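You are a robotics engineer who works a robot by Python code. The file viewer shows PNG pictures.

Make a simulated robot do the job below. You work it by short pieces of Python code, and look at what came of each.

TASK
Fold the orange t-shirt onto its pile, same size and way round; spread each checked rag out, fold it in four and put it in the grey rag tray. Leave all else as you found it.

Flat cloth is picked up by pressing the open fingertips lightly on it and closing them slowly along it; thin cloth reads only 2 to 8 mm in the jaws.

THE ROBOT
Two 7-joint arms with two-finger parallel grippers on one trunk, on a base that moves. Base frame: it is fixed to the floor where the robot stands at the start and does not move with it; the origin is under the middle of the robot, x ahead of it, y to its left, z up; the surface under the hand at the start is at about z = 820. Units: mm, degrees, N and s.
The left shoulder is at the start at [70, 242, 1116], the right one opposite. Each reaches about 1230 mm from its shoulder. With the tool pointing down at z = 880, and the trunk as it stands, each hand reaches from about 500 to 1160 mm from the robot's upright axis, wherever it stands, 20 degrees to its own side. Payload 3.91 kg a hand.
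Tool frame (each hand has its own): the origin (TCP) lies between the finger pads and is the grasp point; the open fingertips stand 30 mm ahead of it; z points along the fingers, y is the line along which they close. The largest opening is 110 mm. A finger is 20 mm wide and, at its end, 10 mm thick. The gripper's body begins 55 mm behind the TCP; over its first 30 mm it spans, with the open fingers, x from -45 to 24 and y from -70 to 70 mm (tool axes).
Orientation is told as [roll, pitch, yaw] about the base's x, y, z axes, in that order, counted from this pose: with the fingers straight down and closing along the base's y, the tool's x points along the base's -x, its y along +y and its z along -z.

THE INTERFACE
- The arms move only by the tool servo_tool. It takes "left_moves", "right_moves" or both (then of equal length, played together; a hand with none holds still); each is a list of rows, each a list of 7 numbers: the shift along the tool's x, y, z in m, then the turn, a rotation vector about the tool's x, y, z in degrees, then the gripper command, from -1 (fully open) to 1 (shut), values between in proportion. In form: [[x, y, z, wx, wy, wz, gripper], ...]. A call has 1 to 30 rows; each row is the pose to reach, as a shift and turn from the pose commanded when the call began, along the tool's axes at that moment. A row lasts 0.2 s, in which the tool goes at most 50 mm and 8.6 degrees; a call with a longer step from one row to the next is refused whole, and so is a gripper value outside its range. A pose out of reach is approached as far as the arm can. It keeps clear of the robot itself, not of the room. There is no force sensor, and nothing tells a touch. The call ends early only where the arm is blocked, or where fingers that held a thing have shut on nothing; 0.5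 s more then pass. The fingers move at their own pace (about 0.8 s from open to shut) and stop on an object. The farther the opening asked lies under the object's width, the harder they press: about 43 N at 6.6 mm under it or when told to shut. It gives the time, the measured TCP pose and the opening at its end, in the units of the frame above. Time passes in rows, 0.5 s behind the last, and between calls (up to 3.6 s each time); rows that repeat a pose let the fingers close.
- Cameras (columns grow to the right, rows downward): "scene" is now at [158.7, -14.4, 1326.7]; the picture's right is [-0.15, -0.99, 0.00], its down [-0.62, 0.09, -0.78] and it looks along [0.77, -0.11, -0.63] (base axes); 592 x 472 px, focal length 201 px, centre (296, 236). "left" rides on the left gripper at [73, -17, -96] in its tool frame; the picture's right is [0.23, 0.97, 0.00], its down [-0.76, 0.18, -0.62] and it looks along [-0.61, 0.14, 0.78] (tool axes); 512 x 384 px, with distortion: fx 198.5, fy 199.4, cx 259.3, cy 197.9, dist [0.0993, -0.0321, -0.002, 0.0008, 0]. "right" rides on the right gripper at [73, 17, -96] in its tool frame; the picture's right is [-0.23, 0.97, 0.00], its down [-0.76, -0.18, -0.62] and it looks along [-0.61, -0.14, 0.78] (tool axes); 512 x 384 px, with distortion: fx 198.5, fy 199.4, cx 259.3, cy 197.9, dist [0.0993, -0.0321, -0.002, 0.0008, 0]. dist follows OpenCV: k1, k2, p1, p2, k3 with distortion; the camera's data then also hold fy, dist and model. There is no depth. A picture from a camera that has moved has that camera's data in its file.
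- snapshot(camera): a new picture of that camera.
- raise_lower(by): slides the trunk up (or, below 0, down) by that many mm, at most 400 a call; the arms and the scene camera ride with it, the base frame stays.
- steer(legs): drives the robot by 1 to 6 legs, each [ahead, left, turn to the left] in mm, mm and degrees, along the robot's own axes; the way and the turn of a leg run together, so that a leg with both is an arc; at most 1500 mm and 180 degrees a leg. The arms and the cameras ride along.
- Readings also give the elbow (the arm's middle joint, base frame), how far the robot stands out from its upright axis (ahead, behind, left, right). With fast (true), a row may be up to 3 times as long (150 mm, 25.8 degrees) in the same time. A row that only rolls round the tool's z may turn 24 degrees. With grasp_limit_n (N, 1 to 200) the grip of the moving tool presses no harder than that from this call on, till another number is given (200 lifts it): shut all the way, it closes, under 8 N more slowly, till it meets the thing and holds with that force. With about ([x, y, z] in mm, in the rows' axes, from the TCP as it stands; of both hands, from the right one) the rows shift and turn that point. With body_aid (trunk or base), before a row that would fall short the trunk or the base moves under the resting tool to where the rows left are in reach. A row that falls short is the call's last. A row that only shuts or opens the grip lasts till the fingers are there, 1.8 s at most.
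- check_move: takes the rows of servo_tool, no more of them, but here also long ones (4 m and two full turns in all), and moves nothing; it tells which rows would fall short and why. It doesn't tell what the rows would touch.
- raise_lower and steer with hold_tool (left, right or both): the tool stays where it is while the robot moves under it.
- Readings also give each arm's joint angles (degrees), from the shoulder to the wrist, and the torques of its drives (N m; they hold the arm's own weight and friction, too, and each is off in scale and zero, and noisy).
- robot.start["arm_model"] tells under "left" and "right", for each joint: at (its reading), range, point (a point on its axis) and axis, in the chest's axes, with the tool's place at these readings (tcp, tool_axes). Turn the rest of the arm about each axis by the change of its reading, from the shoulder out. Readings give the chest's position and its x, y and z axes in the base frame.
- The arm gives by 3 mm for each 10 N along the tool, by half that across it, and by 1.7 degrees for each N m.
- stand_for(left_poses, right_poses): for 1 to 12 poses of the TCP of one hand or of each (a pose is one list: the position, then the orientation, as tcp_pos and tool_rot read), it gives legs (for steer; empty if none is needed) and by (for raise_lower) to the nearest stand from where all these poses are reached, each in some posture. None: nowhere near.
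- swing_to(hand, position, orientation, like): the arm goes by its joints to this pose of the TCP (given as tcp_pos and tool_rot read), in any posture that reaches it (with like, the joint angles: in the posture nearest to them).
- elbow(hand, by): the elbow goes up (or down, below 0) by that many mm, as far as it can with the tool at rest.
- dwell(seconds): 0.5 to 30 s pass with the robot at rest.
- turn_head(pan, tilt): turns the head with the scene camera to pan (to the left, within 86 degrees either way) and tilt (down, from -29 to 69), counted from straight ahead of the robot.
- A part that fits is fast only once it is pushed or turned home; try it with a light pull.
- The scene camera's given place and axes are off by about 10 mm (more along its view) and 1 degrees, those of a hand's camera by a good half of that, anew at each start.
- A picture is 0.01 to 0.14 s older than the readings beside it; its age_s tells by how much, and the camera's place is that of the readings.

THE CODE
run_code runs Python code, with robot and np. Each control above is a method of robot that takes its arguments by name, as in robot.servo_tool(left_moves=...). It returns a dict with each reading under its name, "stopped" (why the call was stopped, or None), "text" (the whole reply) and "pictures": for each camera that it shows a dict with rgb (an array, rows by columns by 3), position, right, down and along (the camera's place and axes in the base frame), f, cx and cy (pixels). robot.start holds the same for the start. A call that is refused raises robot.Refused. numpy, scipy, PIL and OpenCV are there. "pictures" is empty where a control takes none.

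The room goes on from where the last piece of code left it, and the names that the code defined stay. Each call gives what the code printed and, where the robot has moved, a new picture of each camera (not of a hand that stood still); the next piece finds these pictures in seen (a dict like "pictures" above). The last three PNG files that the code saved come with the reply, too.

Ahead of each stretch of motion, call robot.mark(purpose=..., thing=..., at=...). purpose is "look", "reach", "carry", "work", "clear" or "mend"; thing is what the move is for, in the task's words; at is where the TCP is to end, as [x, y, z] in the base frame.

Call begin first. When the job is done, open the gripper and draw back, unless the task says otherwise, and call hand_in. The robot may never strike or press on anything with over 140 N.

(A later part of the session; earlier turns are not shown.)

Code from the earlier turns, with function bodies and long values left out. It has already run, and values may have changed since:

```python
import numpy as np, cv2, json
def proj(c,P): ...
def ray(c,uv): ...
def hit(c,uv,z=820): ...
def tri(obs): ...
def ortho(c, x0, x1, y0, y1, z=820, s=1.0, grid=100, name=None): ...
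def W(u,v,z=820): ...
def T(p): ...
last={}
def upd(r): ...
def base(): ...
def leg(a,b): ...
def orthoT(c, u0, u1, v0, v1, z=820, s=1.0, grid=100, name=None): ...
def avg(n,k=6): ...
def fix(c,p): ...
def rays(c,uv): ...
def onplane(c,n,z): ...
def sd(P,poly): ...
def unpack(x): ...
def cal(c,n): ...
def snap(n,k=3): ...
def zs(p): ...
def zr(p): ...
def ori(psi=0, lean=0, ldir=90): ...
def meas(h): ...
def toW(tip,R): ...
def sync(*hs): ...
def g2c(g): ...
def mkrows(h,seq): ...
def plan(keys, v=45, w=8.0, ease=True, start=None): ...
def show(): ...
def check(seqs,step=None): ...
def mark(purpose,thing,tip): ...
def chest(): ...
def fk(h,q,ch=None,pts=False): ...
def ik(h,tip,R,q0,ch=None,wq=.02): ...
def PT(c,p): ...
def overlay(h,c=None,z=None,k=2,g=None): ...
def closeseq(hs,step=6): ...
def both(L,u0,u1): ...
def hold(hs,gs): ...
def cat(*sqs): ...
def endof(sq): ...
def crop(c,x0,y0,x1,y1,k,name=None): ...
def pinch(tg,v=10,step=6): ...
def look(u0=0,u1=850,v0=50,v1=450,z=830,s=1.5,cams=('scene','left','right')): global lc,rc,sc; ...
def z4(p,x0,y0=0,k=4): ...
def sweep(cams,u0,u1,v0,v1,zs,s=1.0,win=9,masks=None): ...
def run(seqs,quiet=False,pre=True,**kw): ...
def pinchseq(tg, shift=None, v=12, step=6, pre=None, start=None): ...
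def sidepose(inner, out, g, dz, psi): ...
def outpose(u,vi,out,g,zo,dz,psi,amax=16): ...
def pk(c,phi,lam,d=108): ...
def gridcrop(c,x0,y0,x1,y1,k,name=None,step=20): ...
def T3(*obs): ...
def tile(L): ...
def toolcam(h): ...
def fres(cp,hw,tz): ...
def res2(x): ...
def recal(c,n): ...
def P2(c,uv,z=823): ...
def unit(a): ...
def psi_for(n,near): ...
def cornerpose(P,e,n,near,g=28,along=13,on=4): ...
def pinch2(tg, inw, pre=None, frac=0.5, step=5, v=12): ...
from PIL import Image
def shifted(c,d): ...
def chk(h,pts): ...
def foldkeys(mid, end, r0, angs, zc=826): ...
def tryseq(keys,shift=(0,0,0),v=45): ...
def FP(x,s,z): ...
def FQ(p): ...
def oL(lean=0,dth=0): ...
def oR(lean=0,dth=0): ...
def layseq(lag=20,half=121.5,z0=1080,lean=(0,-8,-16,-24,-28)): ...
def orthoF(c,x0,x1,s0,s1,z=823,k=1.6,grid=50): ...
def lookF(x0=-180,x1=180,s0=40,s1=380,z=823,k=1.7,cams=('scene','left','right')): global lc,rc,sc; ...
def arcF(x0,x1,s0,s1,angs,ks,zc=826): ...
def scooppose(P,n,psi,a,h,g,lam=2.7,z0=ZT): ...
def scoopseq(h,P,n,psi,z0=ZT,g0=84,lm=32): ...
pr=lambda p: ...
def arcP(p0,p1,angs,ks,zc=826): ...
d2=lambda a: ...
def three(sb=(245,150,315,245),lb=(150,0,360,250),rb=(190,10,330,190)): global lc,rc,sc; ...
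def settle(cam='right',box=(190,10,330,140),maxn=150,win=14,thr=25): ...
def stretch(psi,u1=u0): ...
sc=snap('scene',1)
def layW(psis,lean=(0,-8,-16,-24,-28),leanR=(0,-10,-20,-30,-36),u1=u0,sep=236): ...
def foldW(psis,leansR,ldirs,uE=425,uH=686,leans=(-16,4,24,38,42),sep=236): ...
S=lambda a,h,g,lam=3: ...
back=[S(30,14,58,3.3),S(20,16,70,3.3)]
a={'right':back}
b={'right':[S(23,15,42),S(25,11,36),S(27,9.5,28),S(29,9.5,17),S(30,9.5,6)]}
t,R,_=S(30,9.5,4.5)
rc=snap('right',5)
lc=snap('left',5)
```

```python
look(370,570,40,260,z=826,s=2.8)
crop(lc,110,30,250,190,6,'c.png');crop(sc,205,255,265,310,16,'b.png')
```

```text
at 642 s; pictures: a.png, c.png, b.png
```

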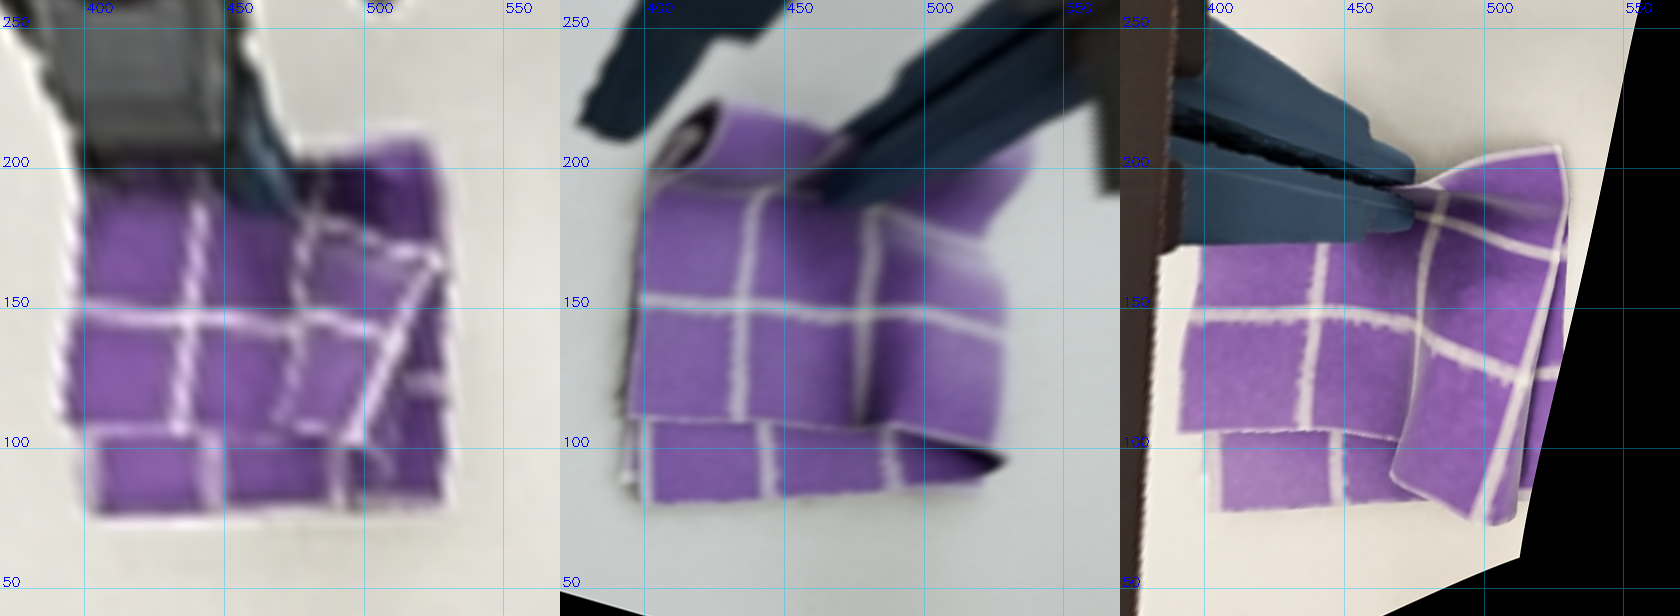

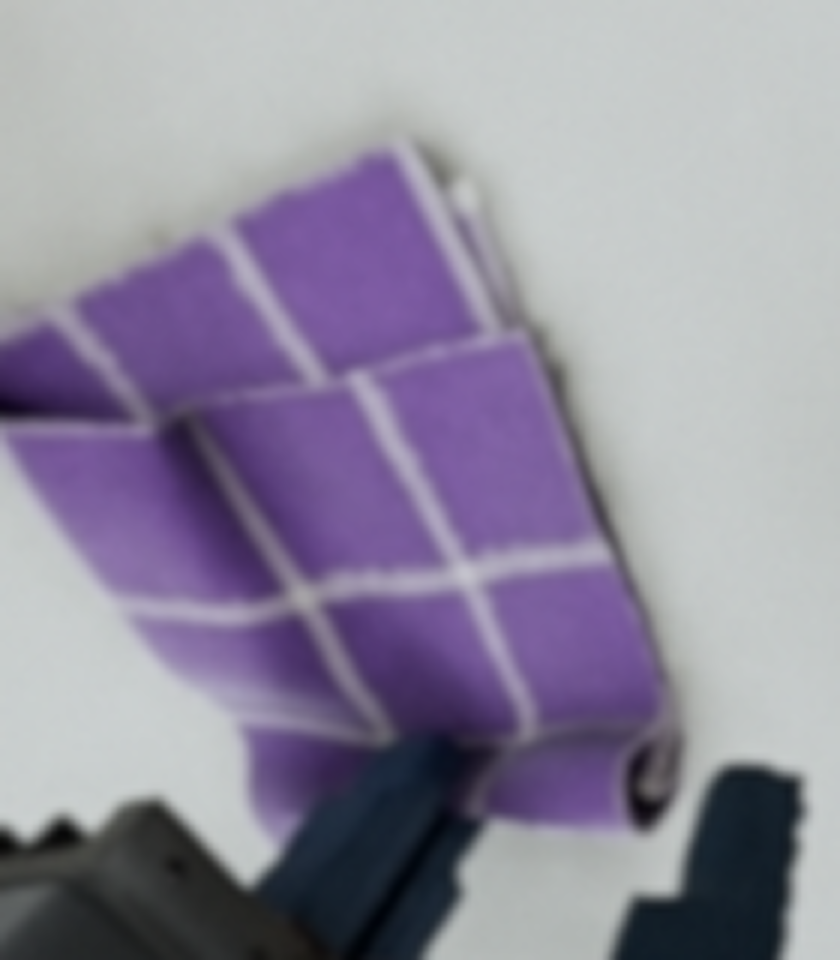

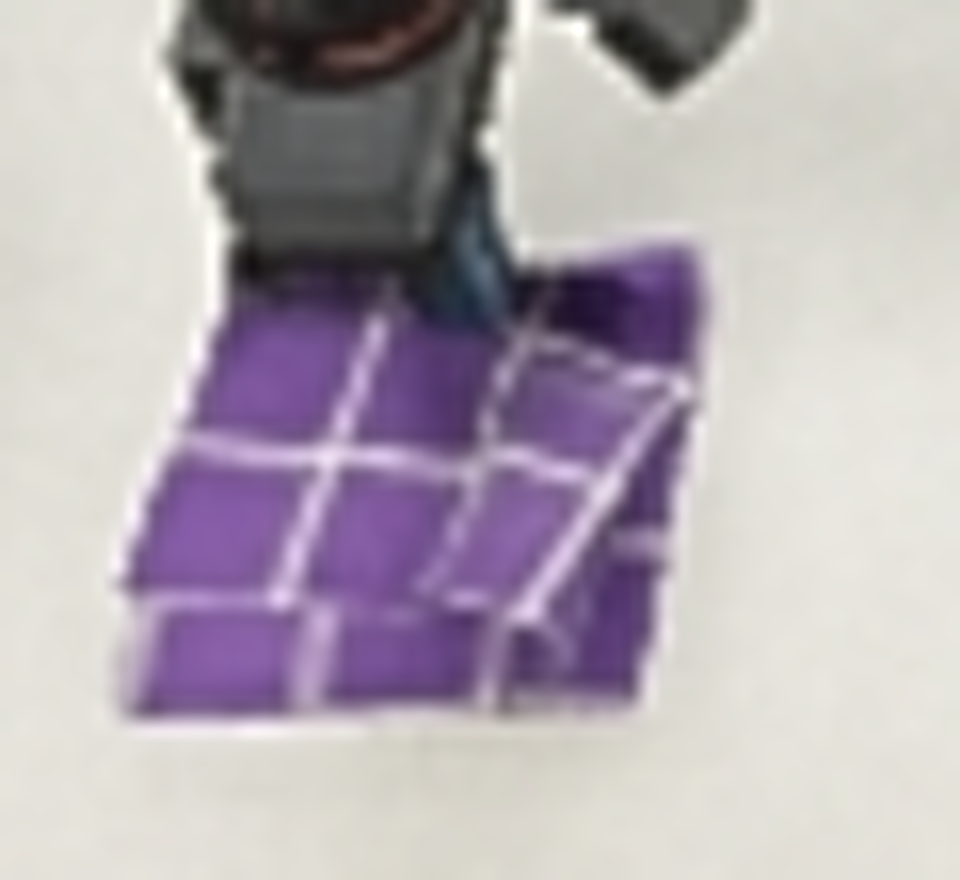

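```python
mark('mend','purple checked rag',S(0,7.5,59)[0])
run({'right':[S(24,9,14),S(15,8,28),S(6,7.5,42),S(0,7.2,53),S(-3,7,62)]})
look(370,570,40,260,z=826,s=2.8)
crop(lc,110,30,250,190,6,'c.png');crop(rc,100,0,460,260,3,'b.png')
```

```text
5 rows
left tip [300.7 148.8 960.6] err [ 0.7 -1.2  0.6] ang 0.3 gap 29.6 q [ 69  83 -95 127  76 -60  15] tq [16.63, 13.45, 18.94, 6.62]
right tip [466.2 196.1 830. ] err [0.2 0.1 0.4] ang 0.2 gap 62.0 q [  81   -2 -119   90   83  -61    6] tq [51.18, -1.43, 20.24, 5.99]
t 643.5 chest z 1399.5 base [ 725.1 -380.2   90.2]
at 643 s; pictures: scene, right, a.png, c.png, b.png
```

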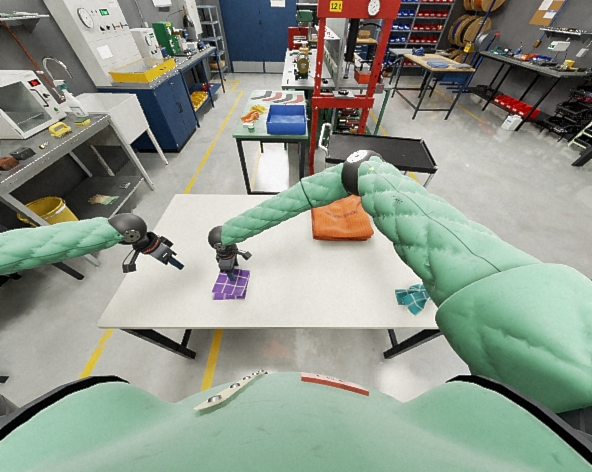

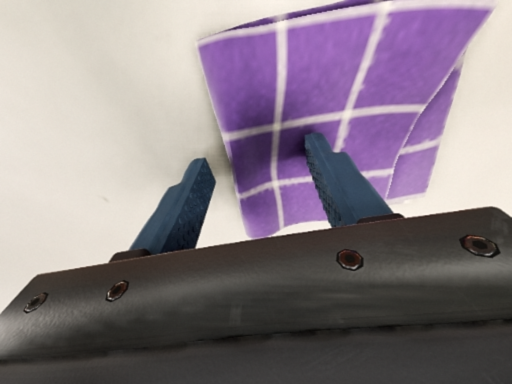

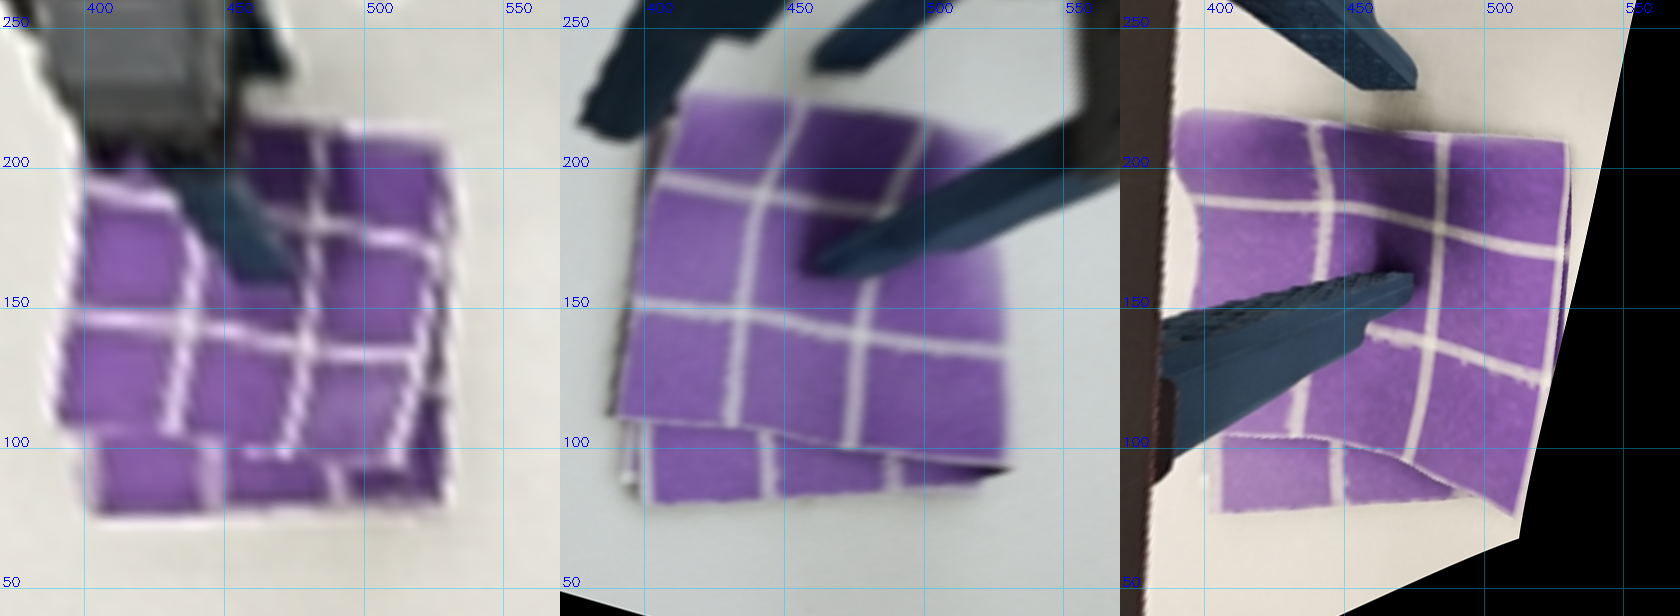

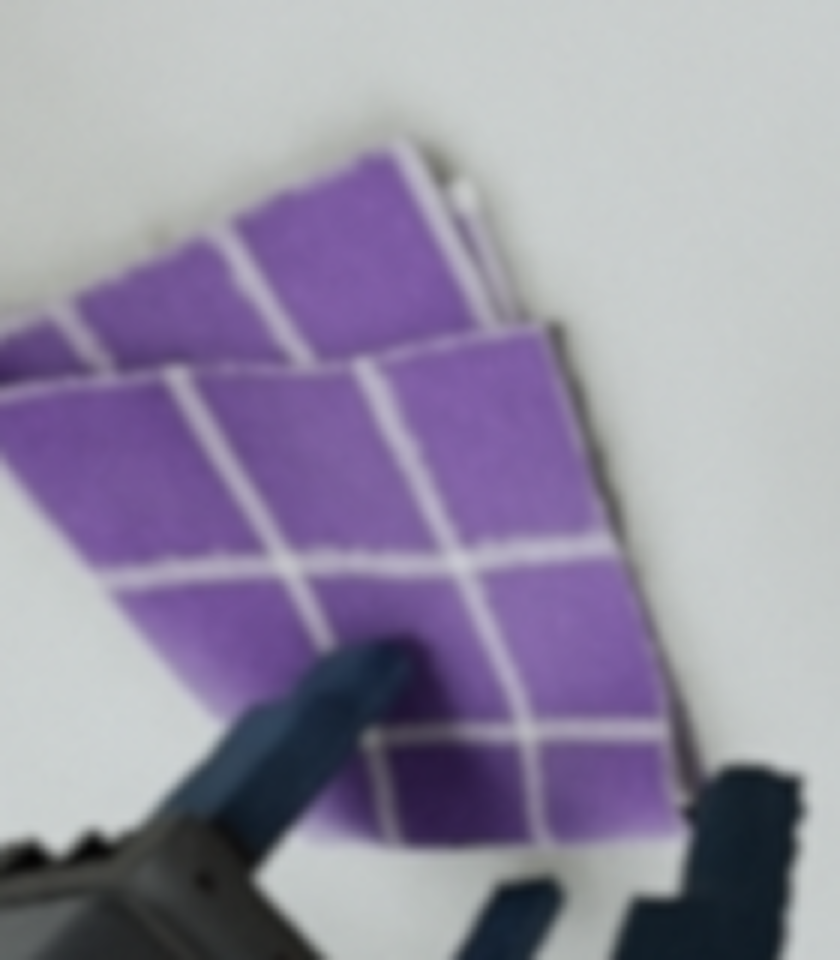

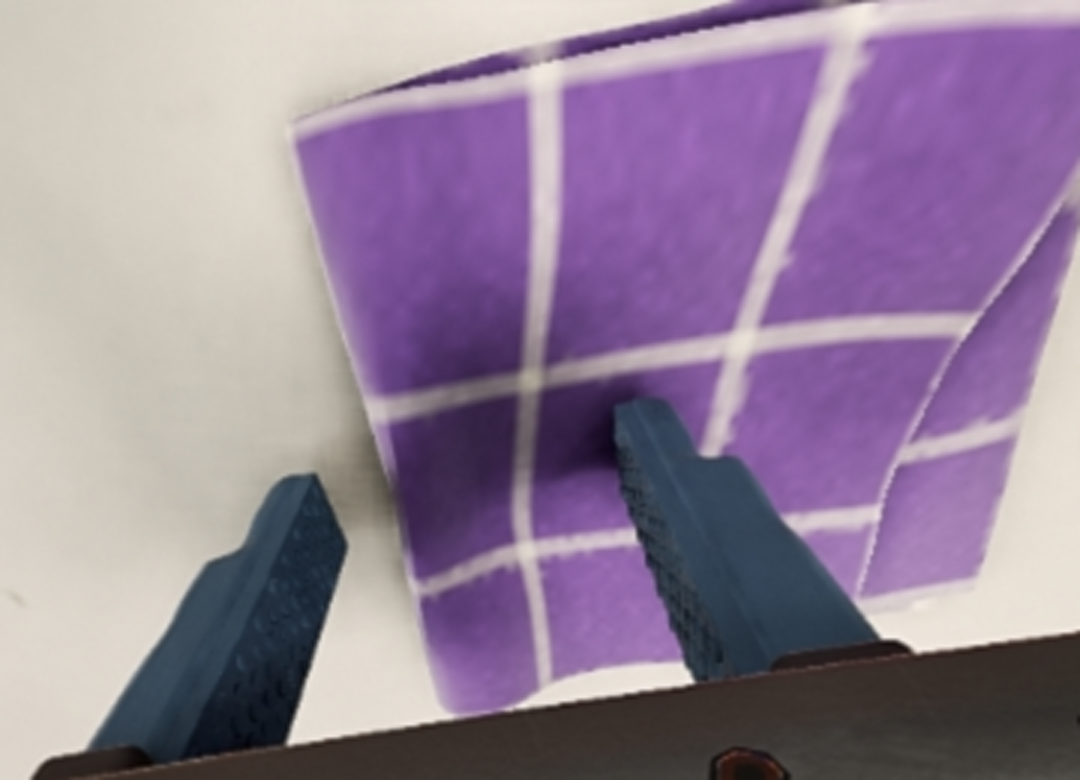

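```python
mark('mend','purple checked rag',(430,116,824))
a=plan({'right':[((455,180,852),ori(90),40),((422,139,846),ori(88),14),((420,137,830),ori(88),14),((420,137,823.8),ori(88),14)]},v=[22,26,14,5])
b=plan({'right':[((429.5,116,823.8),ori(96),14)]},v=7,start=endof(a))
run(cat(a,b))
look(370,570,40,260,z=826,s=2.8)
crop(lc,110,30,250,190,6,'c.png');crop(rc,100,0,460,260,3,'b.png')
```

```text
13 rows
left tip [300.7 148.7 960.7] err [ 0.7 -1.3  0.7] ang 0.3 gap 29.6 q [ 68  83 -96 127  76 -60  15] tq [17.54, 12.85, 19.6, 6.05]
right tip [429.8 116.1 824.8] err [0.3 0.1 1. ] ang 0.2 gap 14.0 q [  81   -8 -121   95   76  -61   13] tq [46.25, -2.08, 18.92, 6.46]
t 647.0 chest z 1400.6 base [ 725.1 -380.2   90.2]
at 647 s; pictures: scene, right, a.png, c.png, b.png
```

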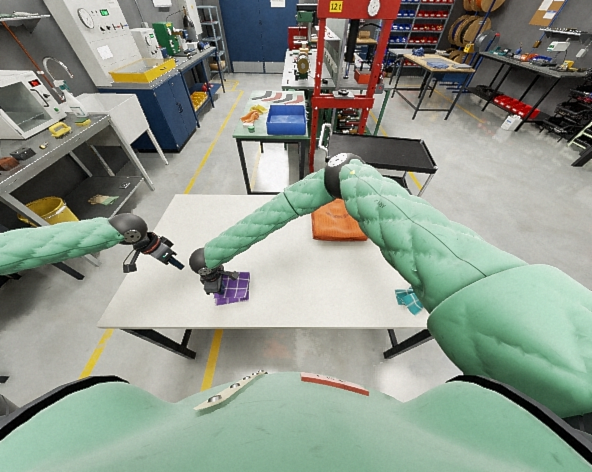

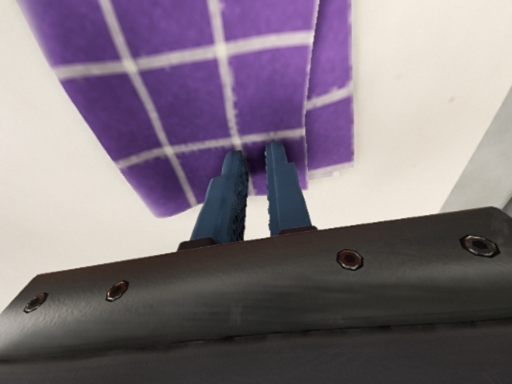

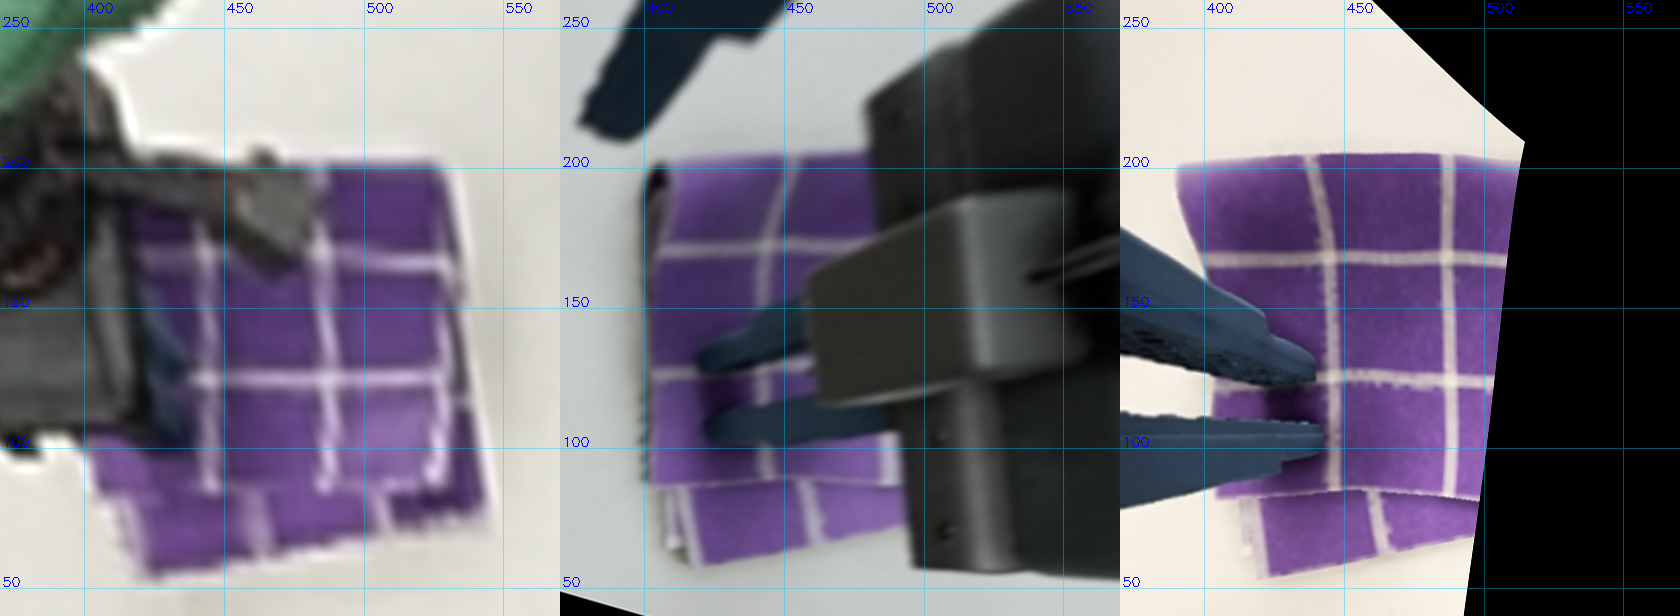

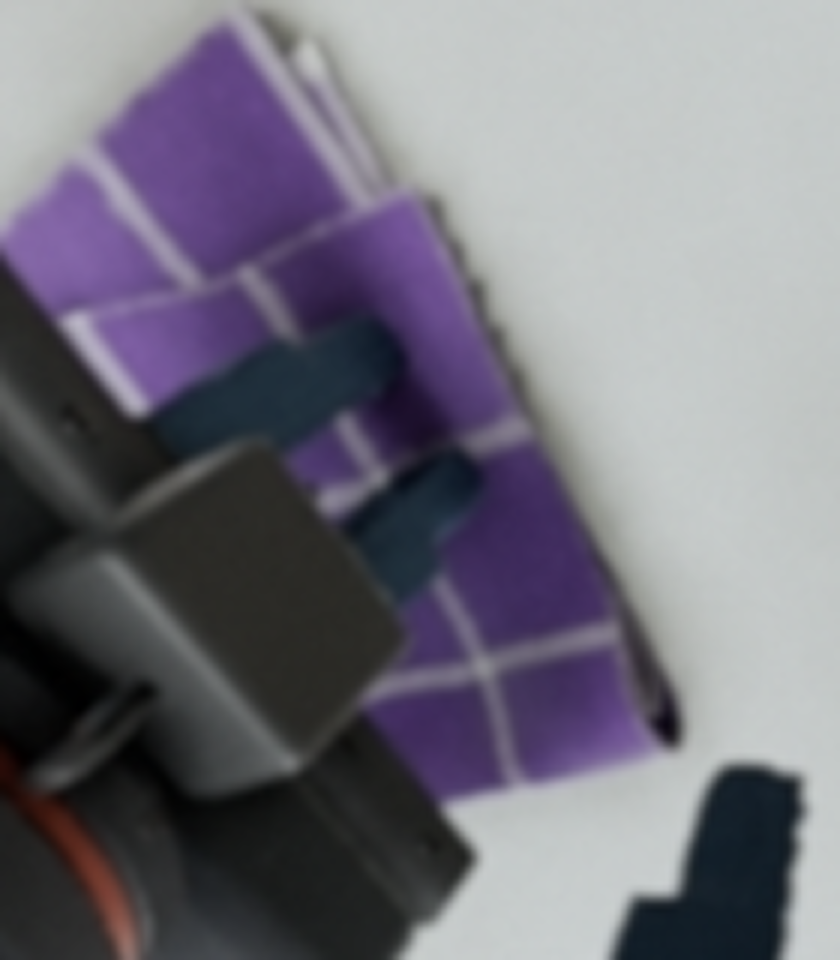

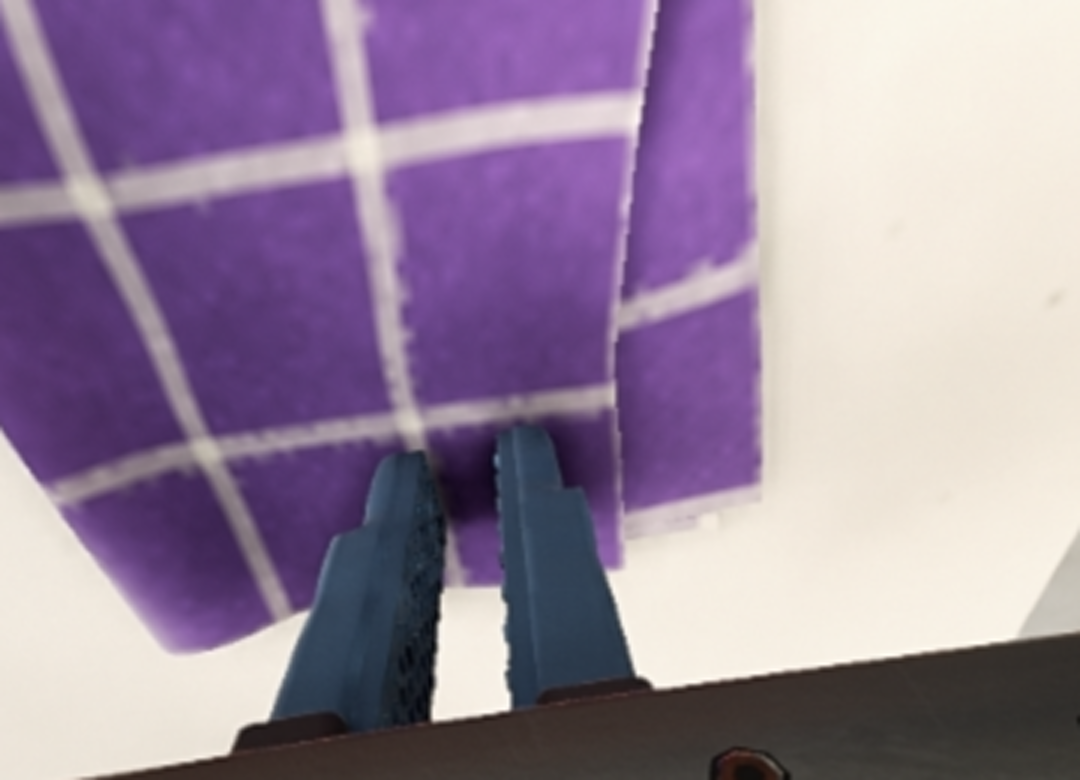

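```python
P=np.array([404,92.,0]);n=d2(0);PS=0
mark('mend','purple checked rag',S(-7,1,60,6)[0])
run(plan({'right':[((430,114,848),ori(85),24),(S(-7,24,60,6)[0],ori(20,4,0),60),S(-7,12,60,6)]},v=[16,25,10]))
look(370,570,30,230,z=826,s=2.8)
crop(lc,110,30,250,190,6,'c.png');Image.fromarray(overlay('right',rc,k=2,z=825)).save('b.png')
```

```text
14 rows
left tip [300.7 148.8 960.6] err [ 0.7 -1.2  0.6] ang 0.3 gap 29.6 q [ 69  83 -95 127  76 -60  15] tq [17.69, 12.59, 20.1, 7.28]
right tip [426.7  92.2 835.9] err [-0.2  0.2 -0.3] ang 0.2 gap 60.0 q [  76   -8 -115   95   74  -74  109] tq [46.52, -4.42, 20.65, 8.33]
t 650.1 chest z 1400.3 base [ 725.1 -380.2   90.2]
at 650 s; pictures: scene, right, a.png, c.png, b.png
```

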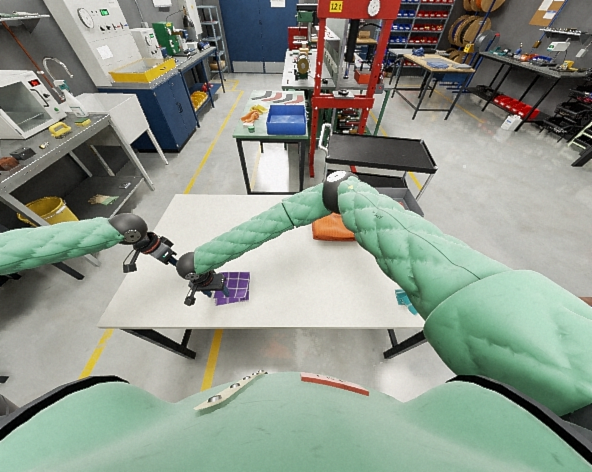

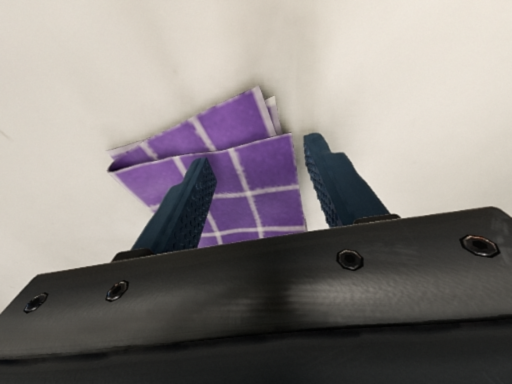

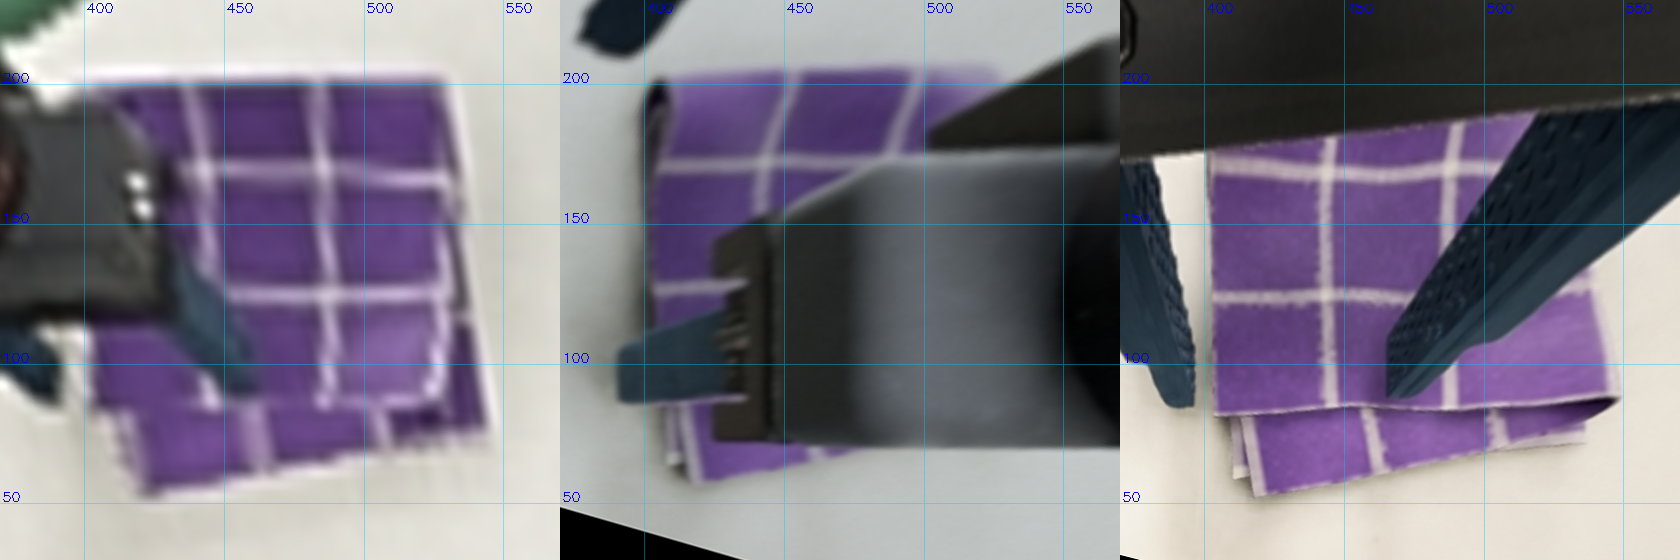

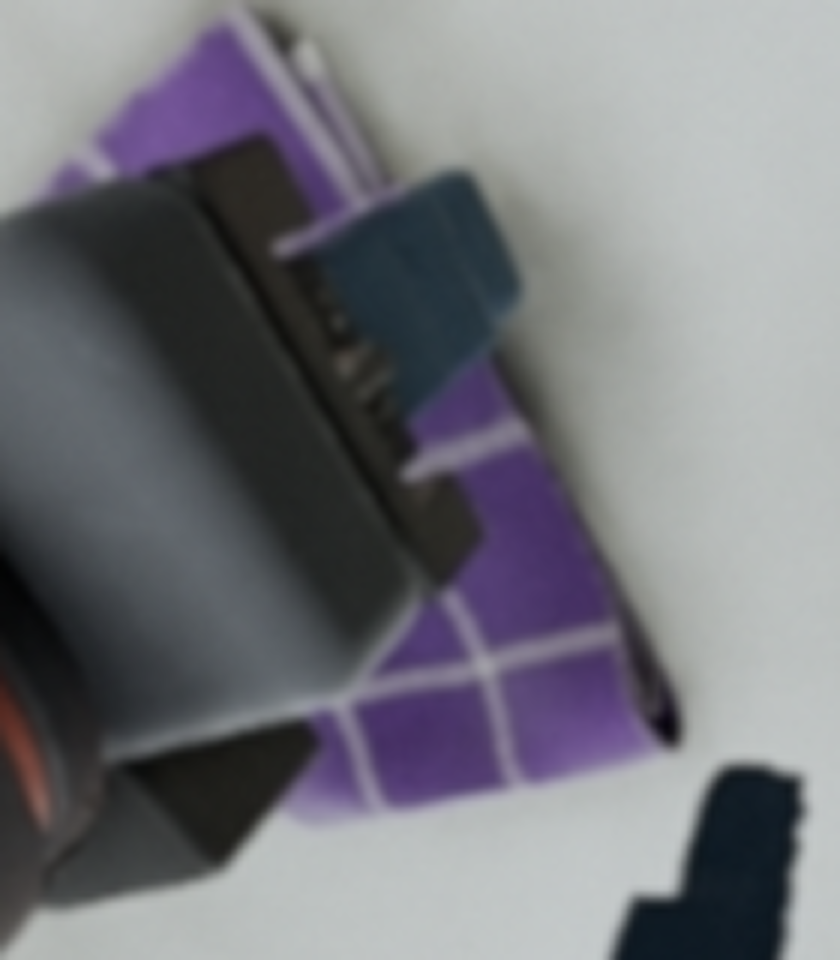

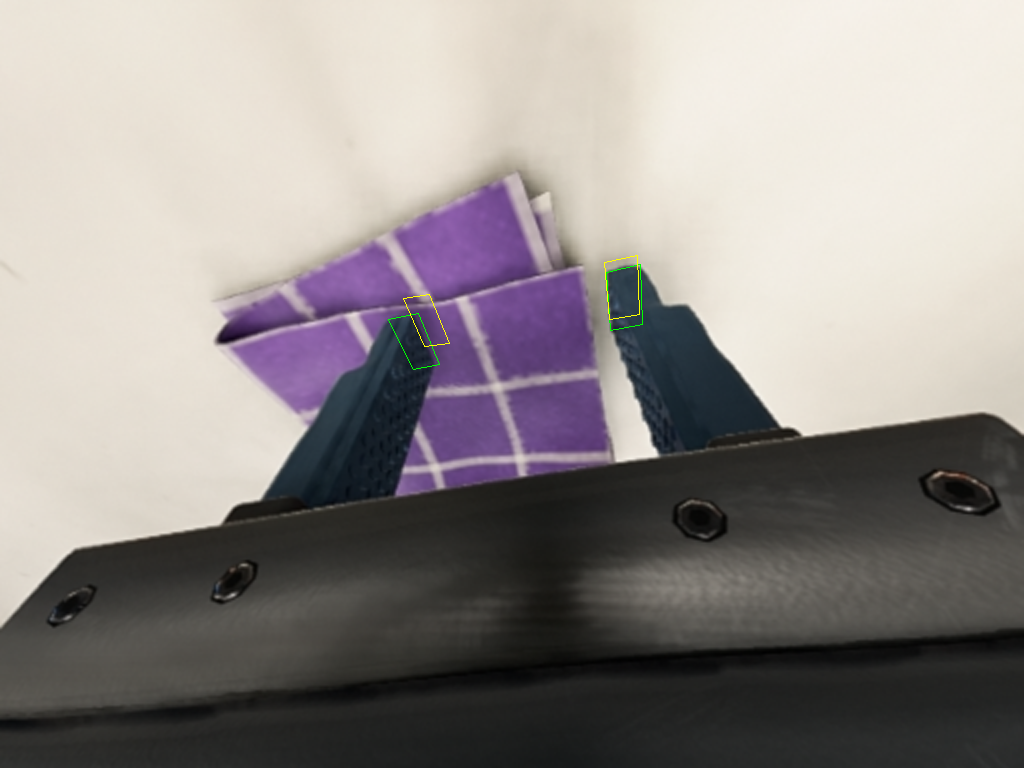

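```python
P=np.array([403.5,90,0])
run({'right':[S(*x,6) for x in [(-6,5,60),(-5,1.5,60),(-1,1.5,60),(2.5,1.8,55),(5.5,4.5,50),(8.5,8,45),(11.5,11.5,40),(14.5,14,35)]]})
rc=snap('right',5);lc=snap('left',4)
crop(rc,170,60,370,240,5,'a.png');crop(lc,110,30,250,190,6,'c.png')
```

```text
8 rows
left tip [300.9 148.8 960.6] err [ 0.9 -1.2  0.6] ang 0.3 gap 29.6 q [ 69  83 -95 127  76 -60  15] tq [16.86, 13.77, 19.87, 6.18]
right tip [435.   90.6 836.6] err [-0.4  0.6 -0.3] ang 0.1 gap 35.2 q [  75   -7 -115   96   74  -74  109] tq [46.58, -4.33, 21.01, 8.62]
t 652.0 chest z 1400.3 base [ 725.1 -380.2   90.2]
at 652 s; pictures: scene, right, a.png, c.png
```

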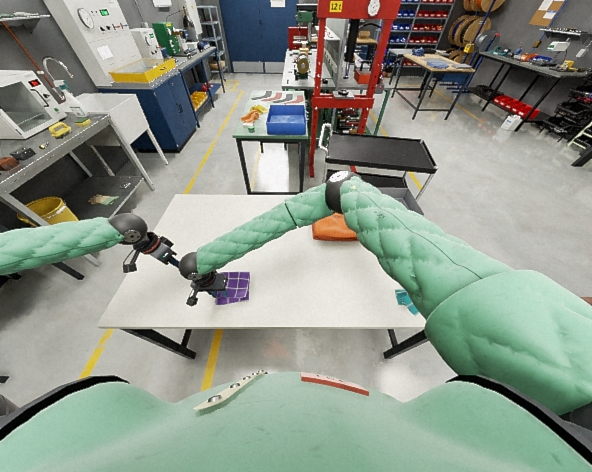

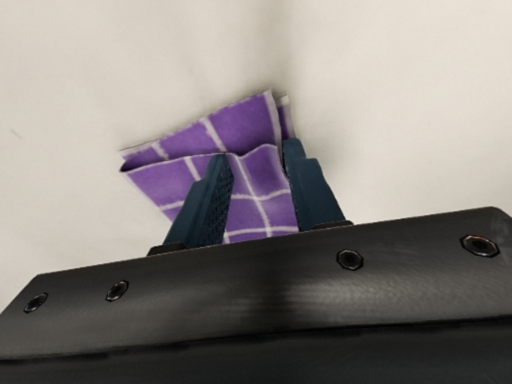

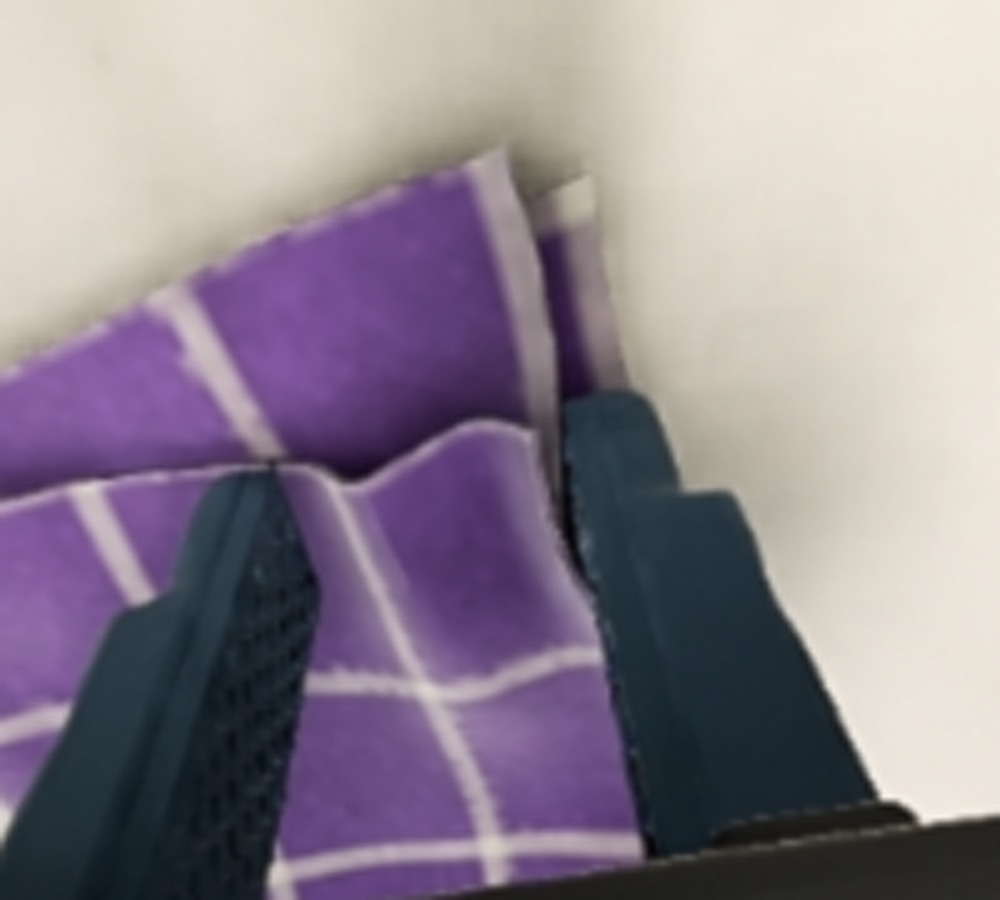

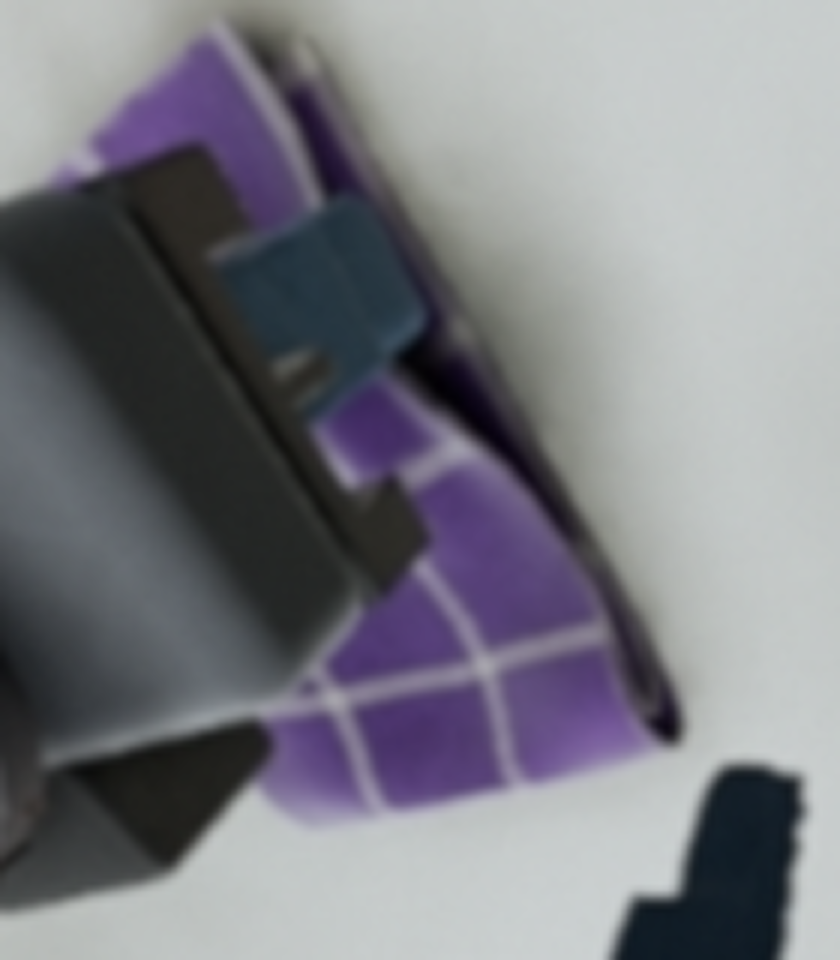

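```python
run({'right':[S(*x,6) for x in [(11,14,40),(7.5,13.5,45)]]})
rc=snap('right',5);lc=snap('left',4)
crop(rc,170,60,370,240,5,'a.png');crop(lc,110,30,250,190,6,'c.png')
```

```text
2 rows
left tip [300.8 148.8 960.6] err [ 0.8 -1.2  0.6] ang 0.3 gap 29.6 q [ 69  83 -95 127  76 -60  15] tq [17.86, 13.67, 19.39, 7.09]
right tip [434.   90.7 837.1] err [0.7 0.7 0.2] ang 0.1 gap 45.2 q [  75   -7 -115   96   74  -74  109] tq [45.87, -4.54, 20.52, 7.83]
t 652.4 chest z 1400.3 base [ 725.1 -380.2   90.2]
at 652 s; pictures: scene, right, a.png, c.png
```

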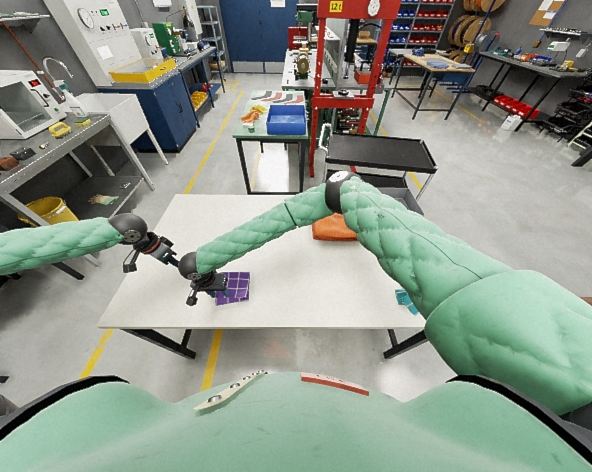

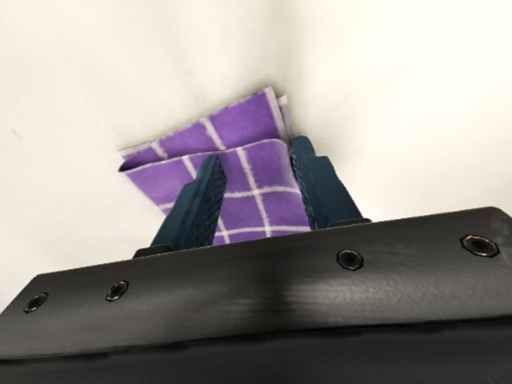

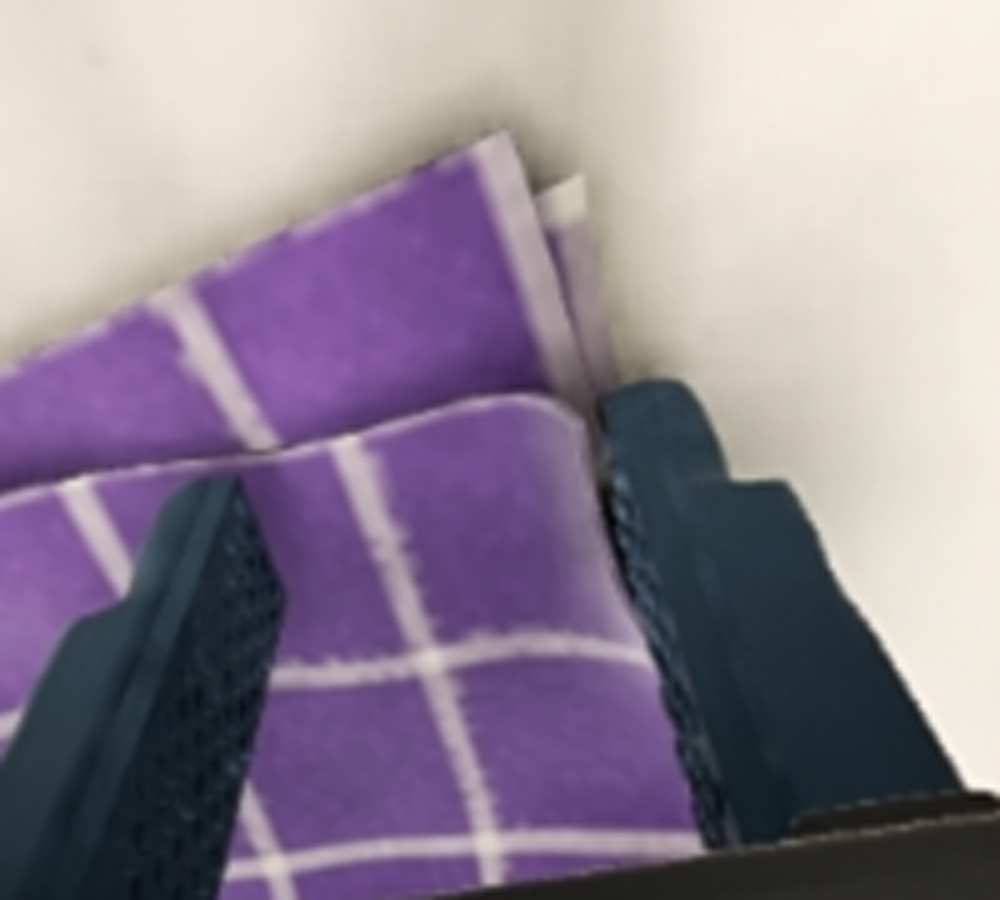

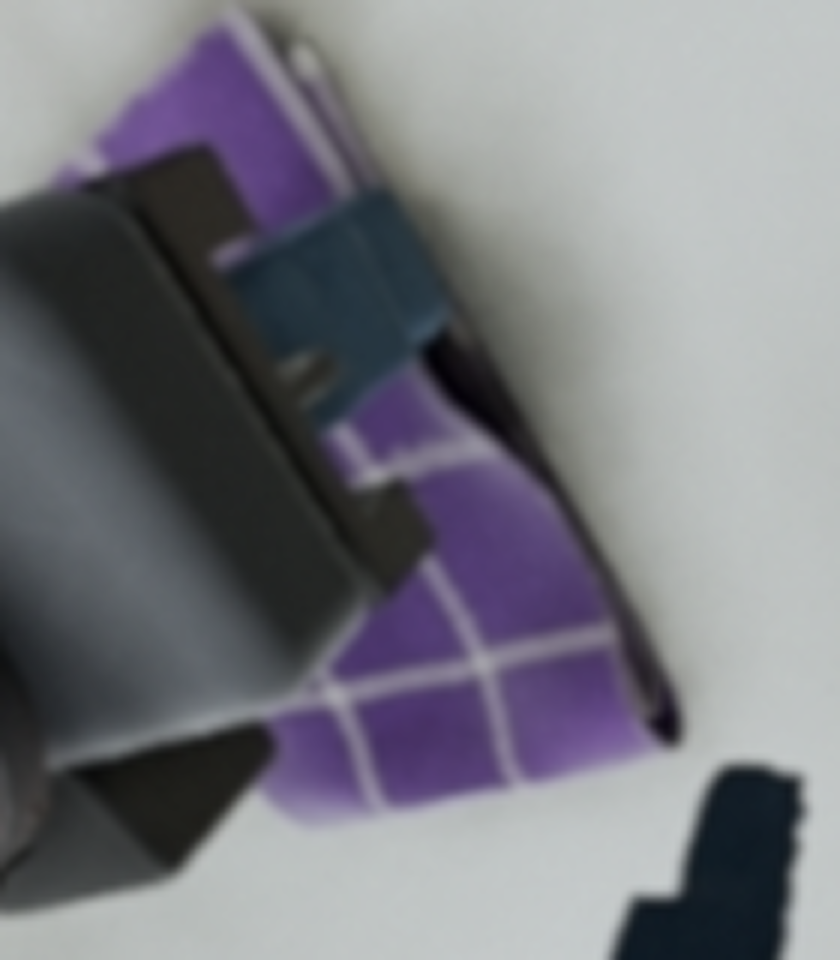

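```python
b={'right':[S(*x,6) for x in [(10.5,11,38),(13.5,8,28),(15,7.3,17),(15.5,7.3,6)]]}
t,R,_=S(16,7.3,2,6);b['right']+=[(t,R,0),(t,R,0)]
run(b)
assert 1<last['right_finger_gap']<2.1
run(plan({'right':[((421,84,835),ori(3,10,3),0),((430,63,835),ori(10,22,10),0)]},v=10))
look(370,570,20,220,z=826,s=2.8)
crop(lc,110,30,250,190,6,'c.png');crop(rc,100,60,370,260,4,'b.png')
```

```text
6 rows
left tip [300.8 148.9 960.6] err [ 0.8 -1.1  0.6] ang 0.3 gap 29.6 q [ 69  83 -95 127  76 -60  15] tq [17.53, 13.79, 19.45, 6.38]
right tip [420.4  90.  828.3] err [-0.1  0.  -0.1] ang 0.1 gap 1.6 q [  75   -9 -116   93   74  -74  108] tq [46.21, -5.19, 20.38, 8.09]
t 653.9 chest z 1400.0 base [ 725.1 -380.2   90.2]
5 rows
left tip [300.6 148.7 960.7] err [ 0.6 -1.3  0.7] ang 0.3 gap 29.6 q [ 69  83 -95 127  76 -60  15] tq [17.64, 13.05, 19.64, 6.14]
right tip [430.3  63.3 835.6] err [0.3 0.3 0.6] ang 0.3 gap 1.6 q [  74  -15 -117   90   77  -89  102] tq [43.2, -5.96, 20.63, 8.11]
t 655.4 chest z 1400.1 base [ 725.1 -380.2   90.2]
at 655 s; pictures: scene, right, a.png, c.png, b.png
```

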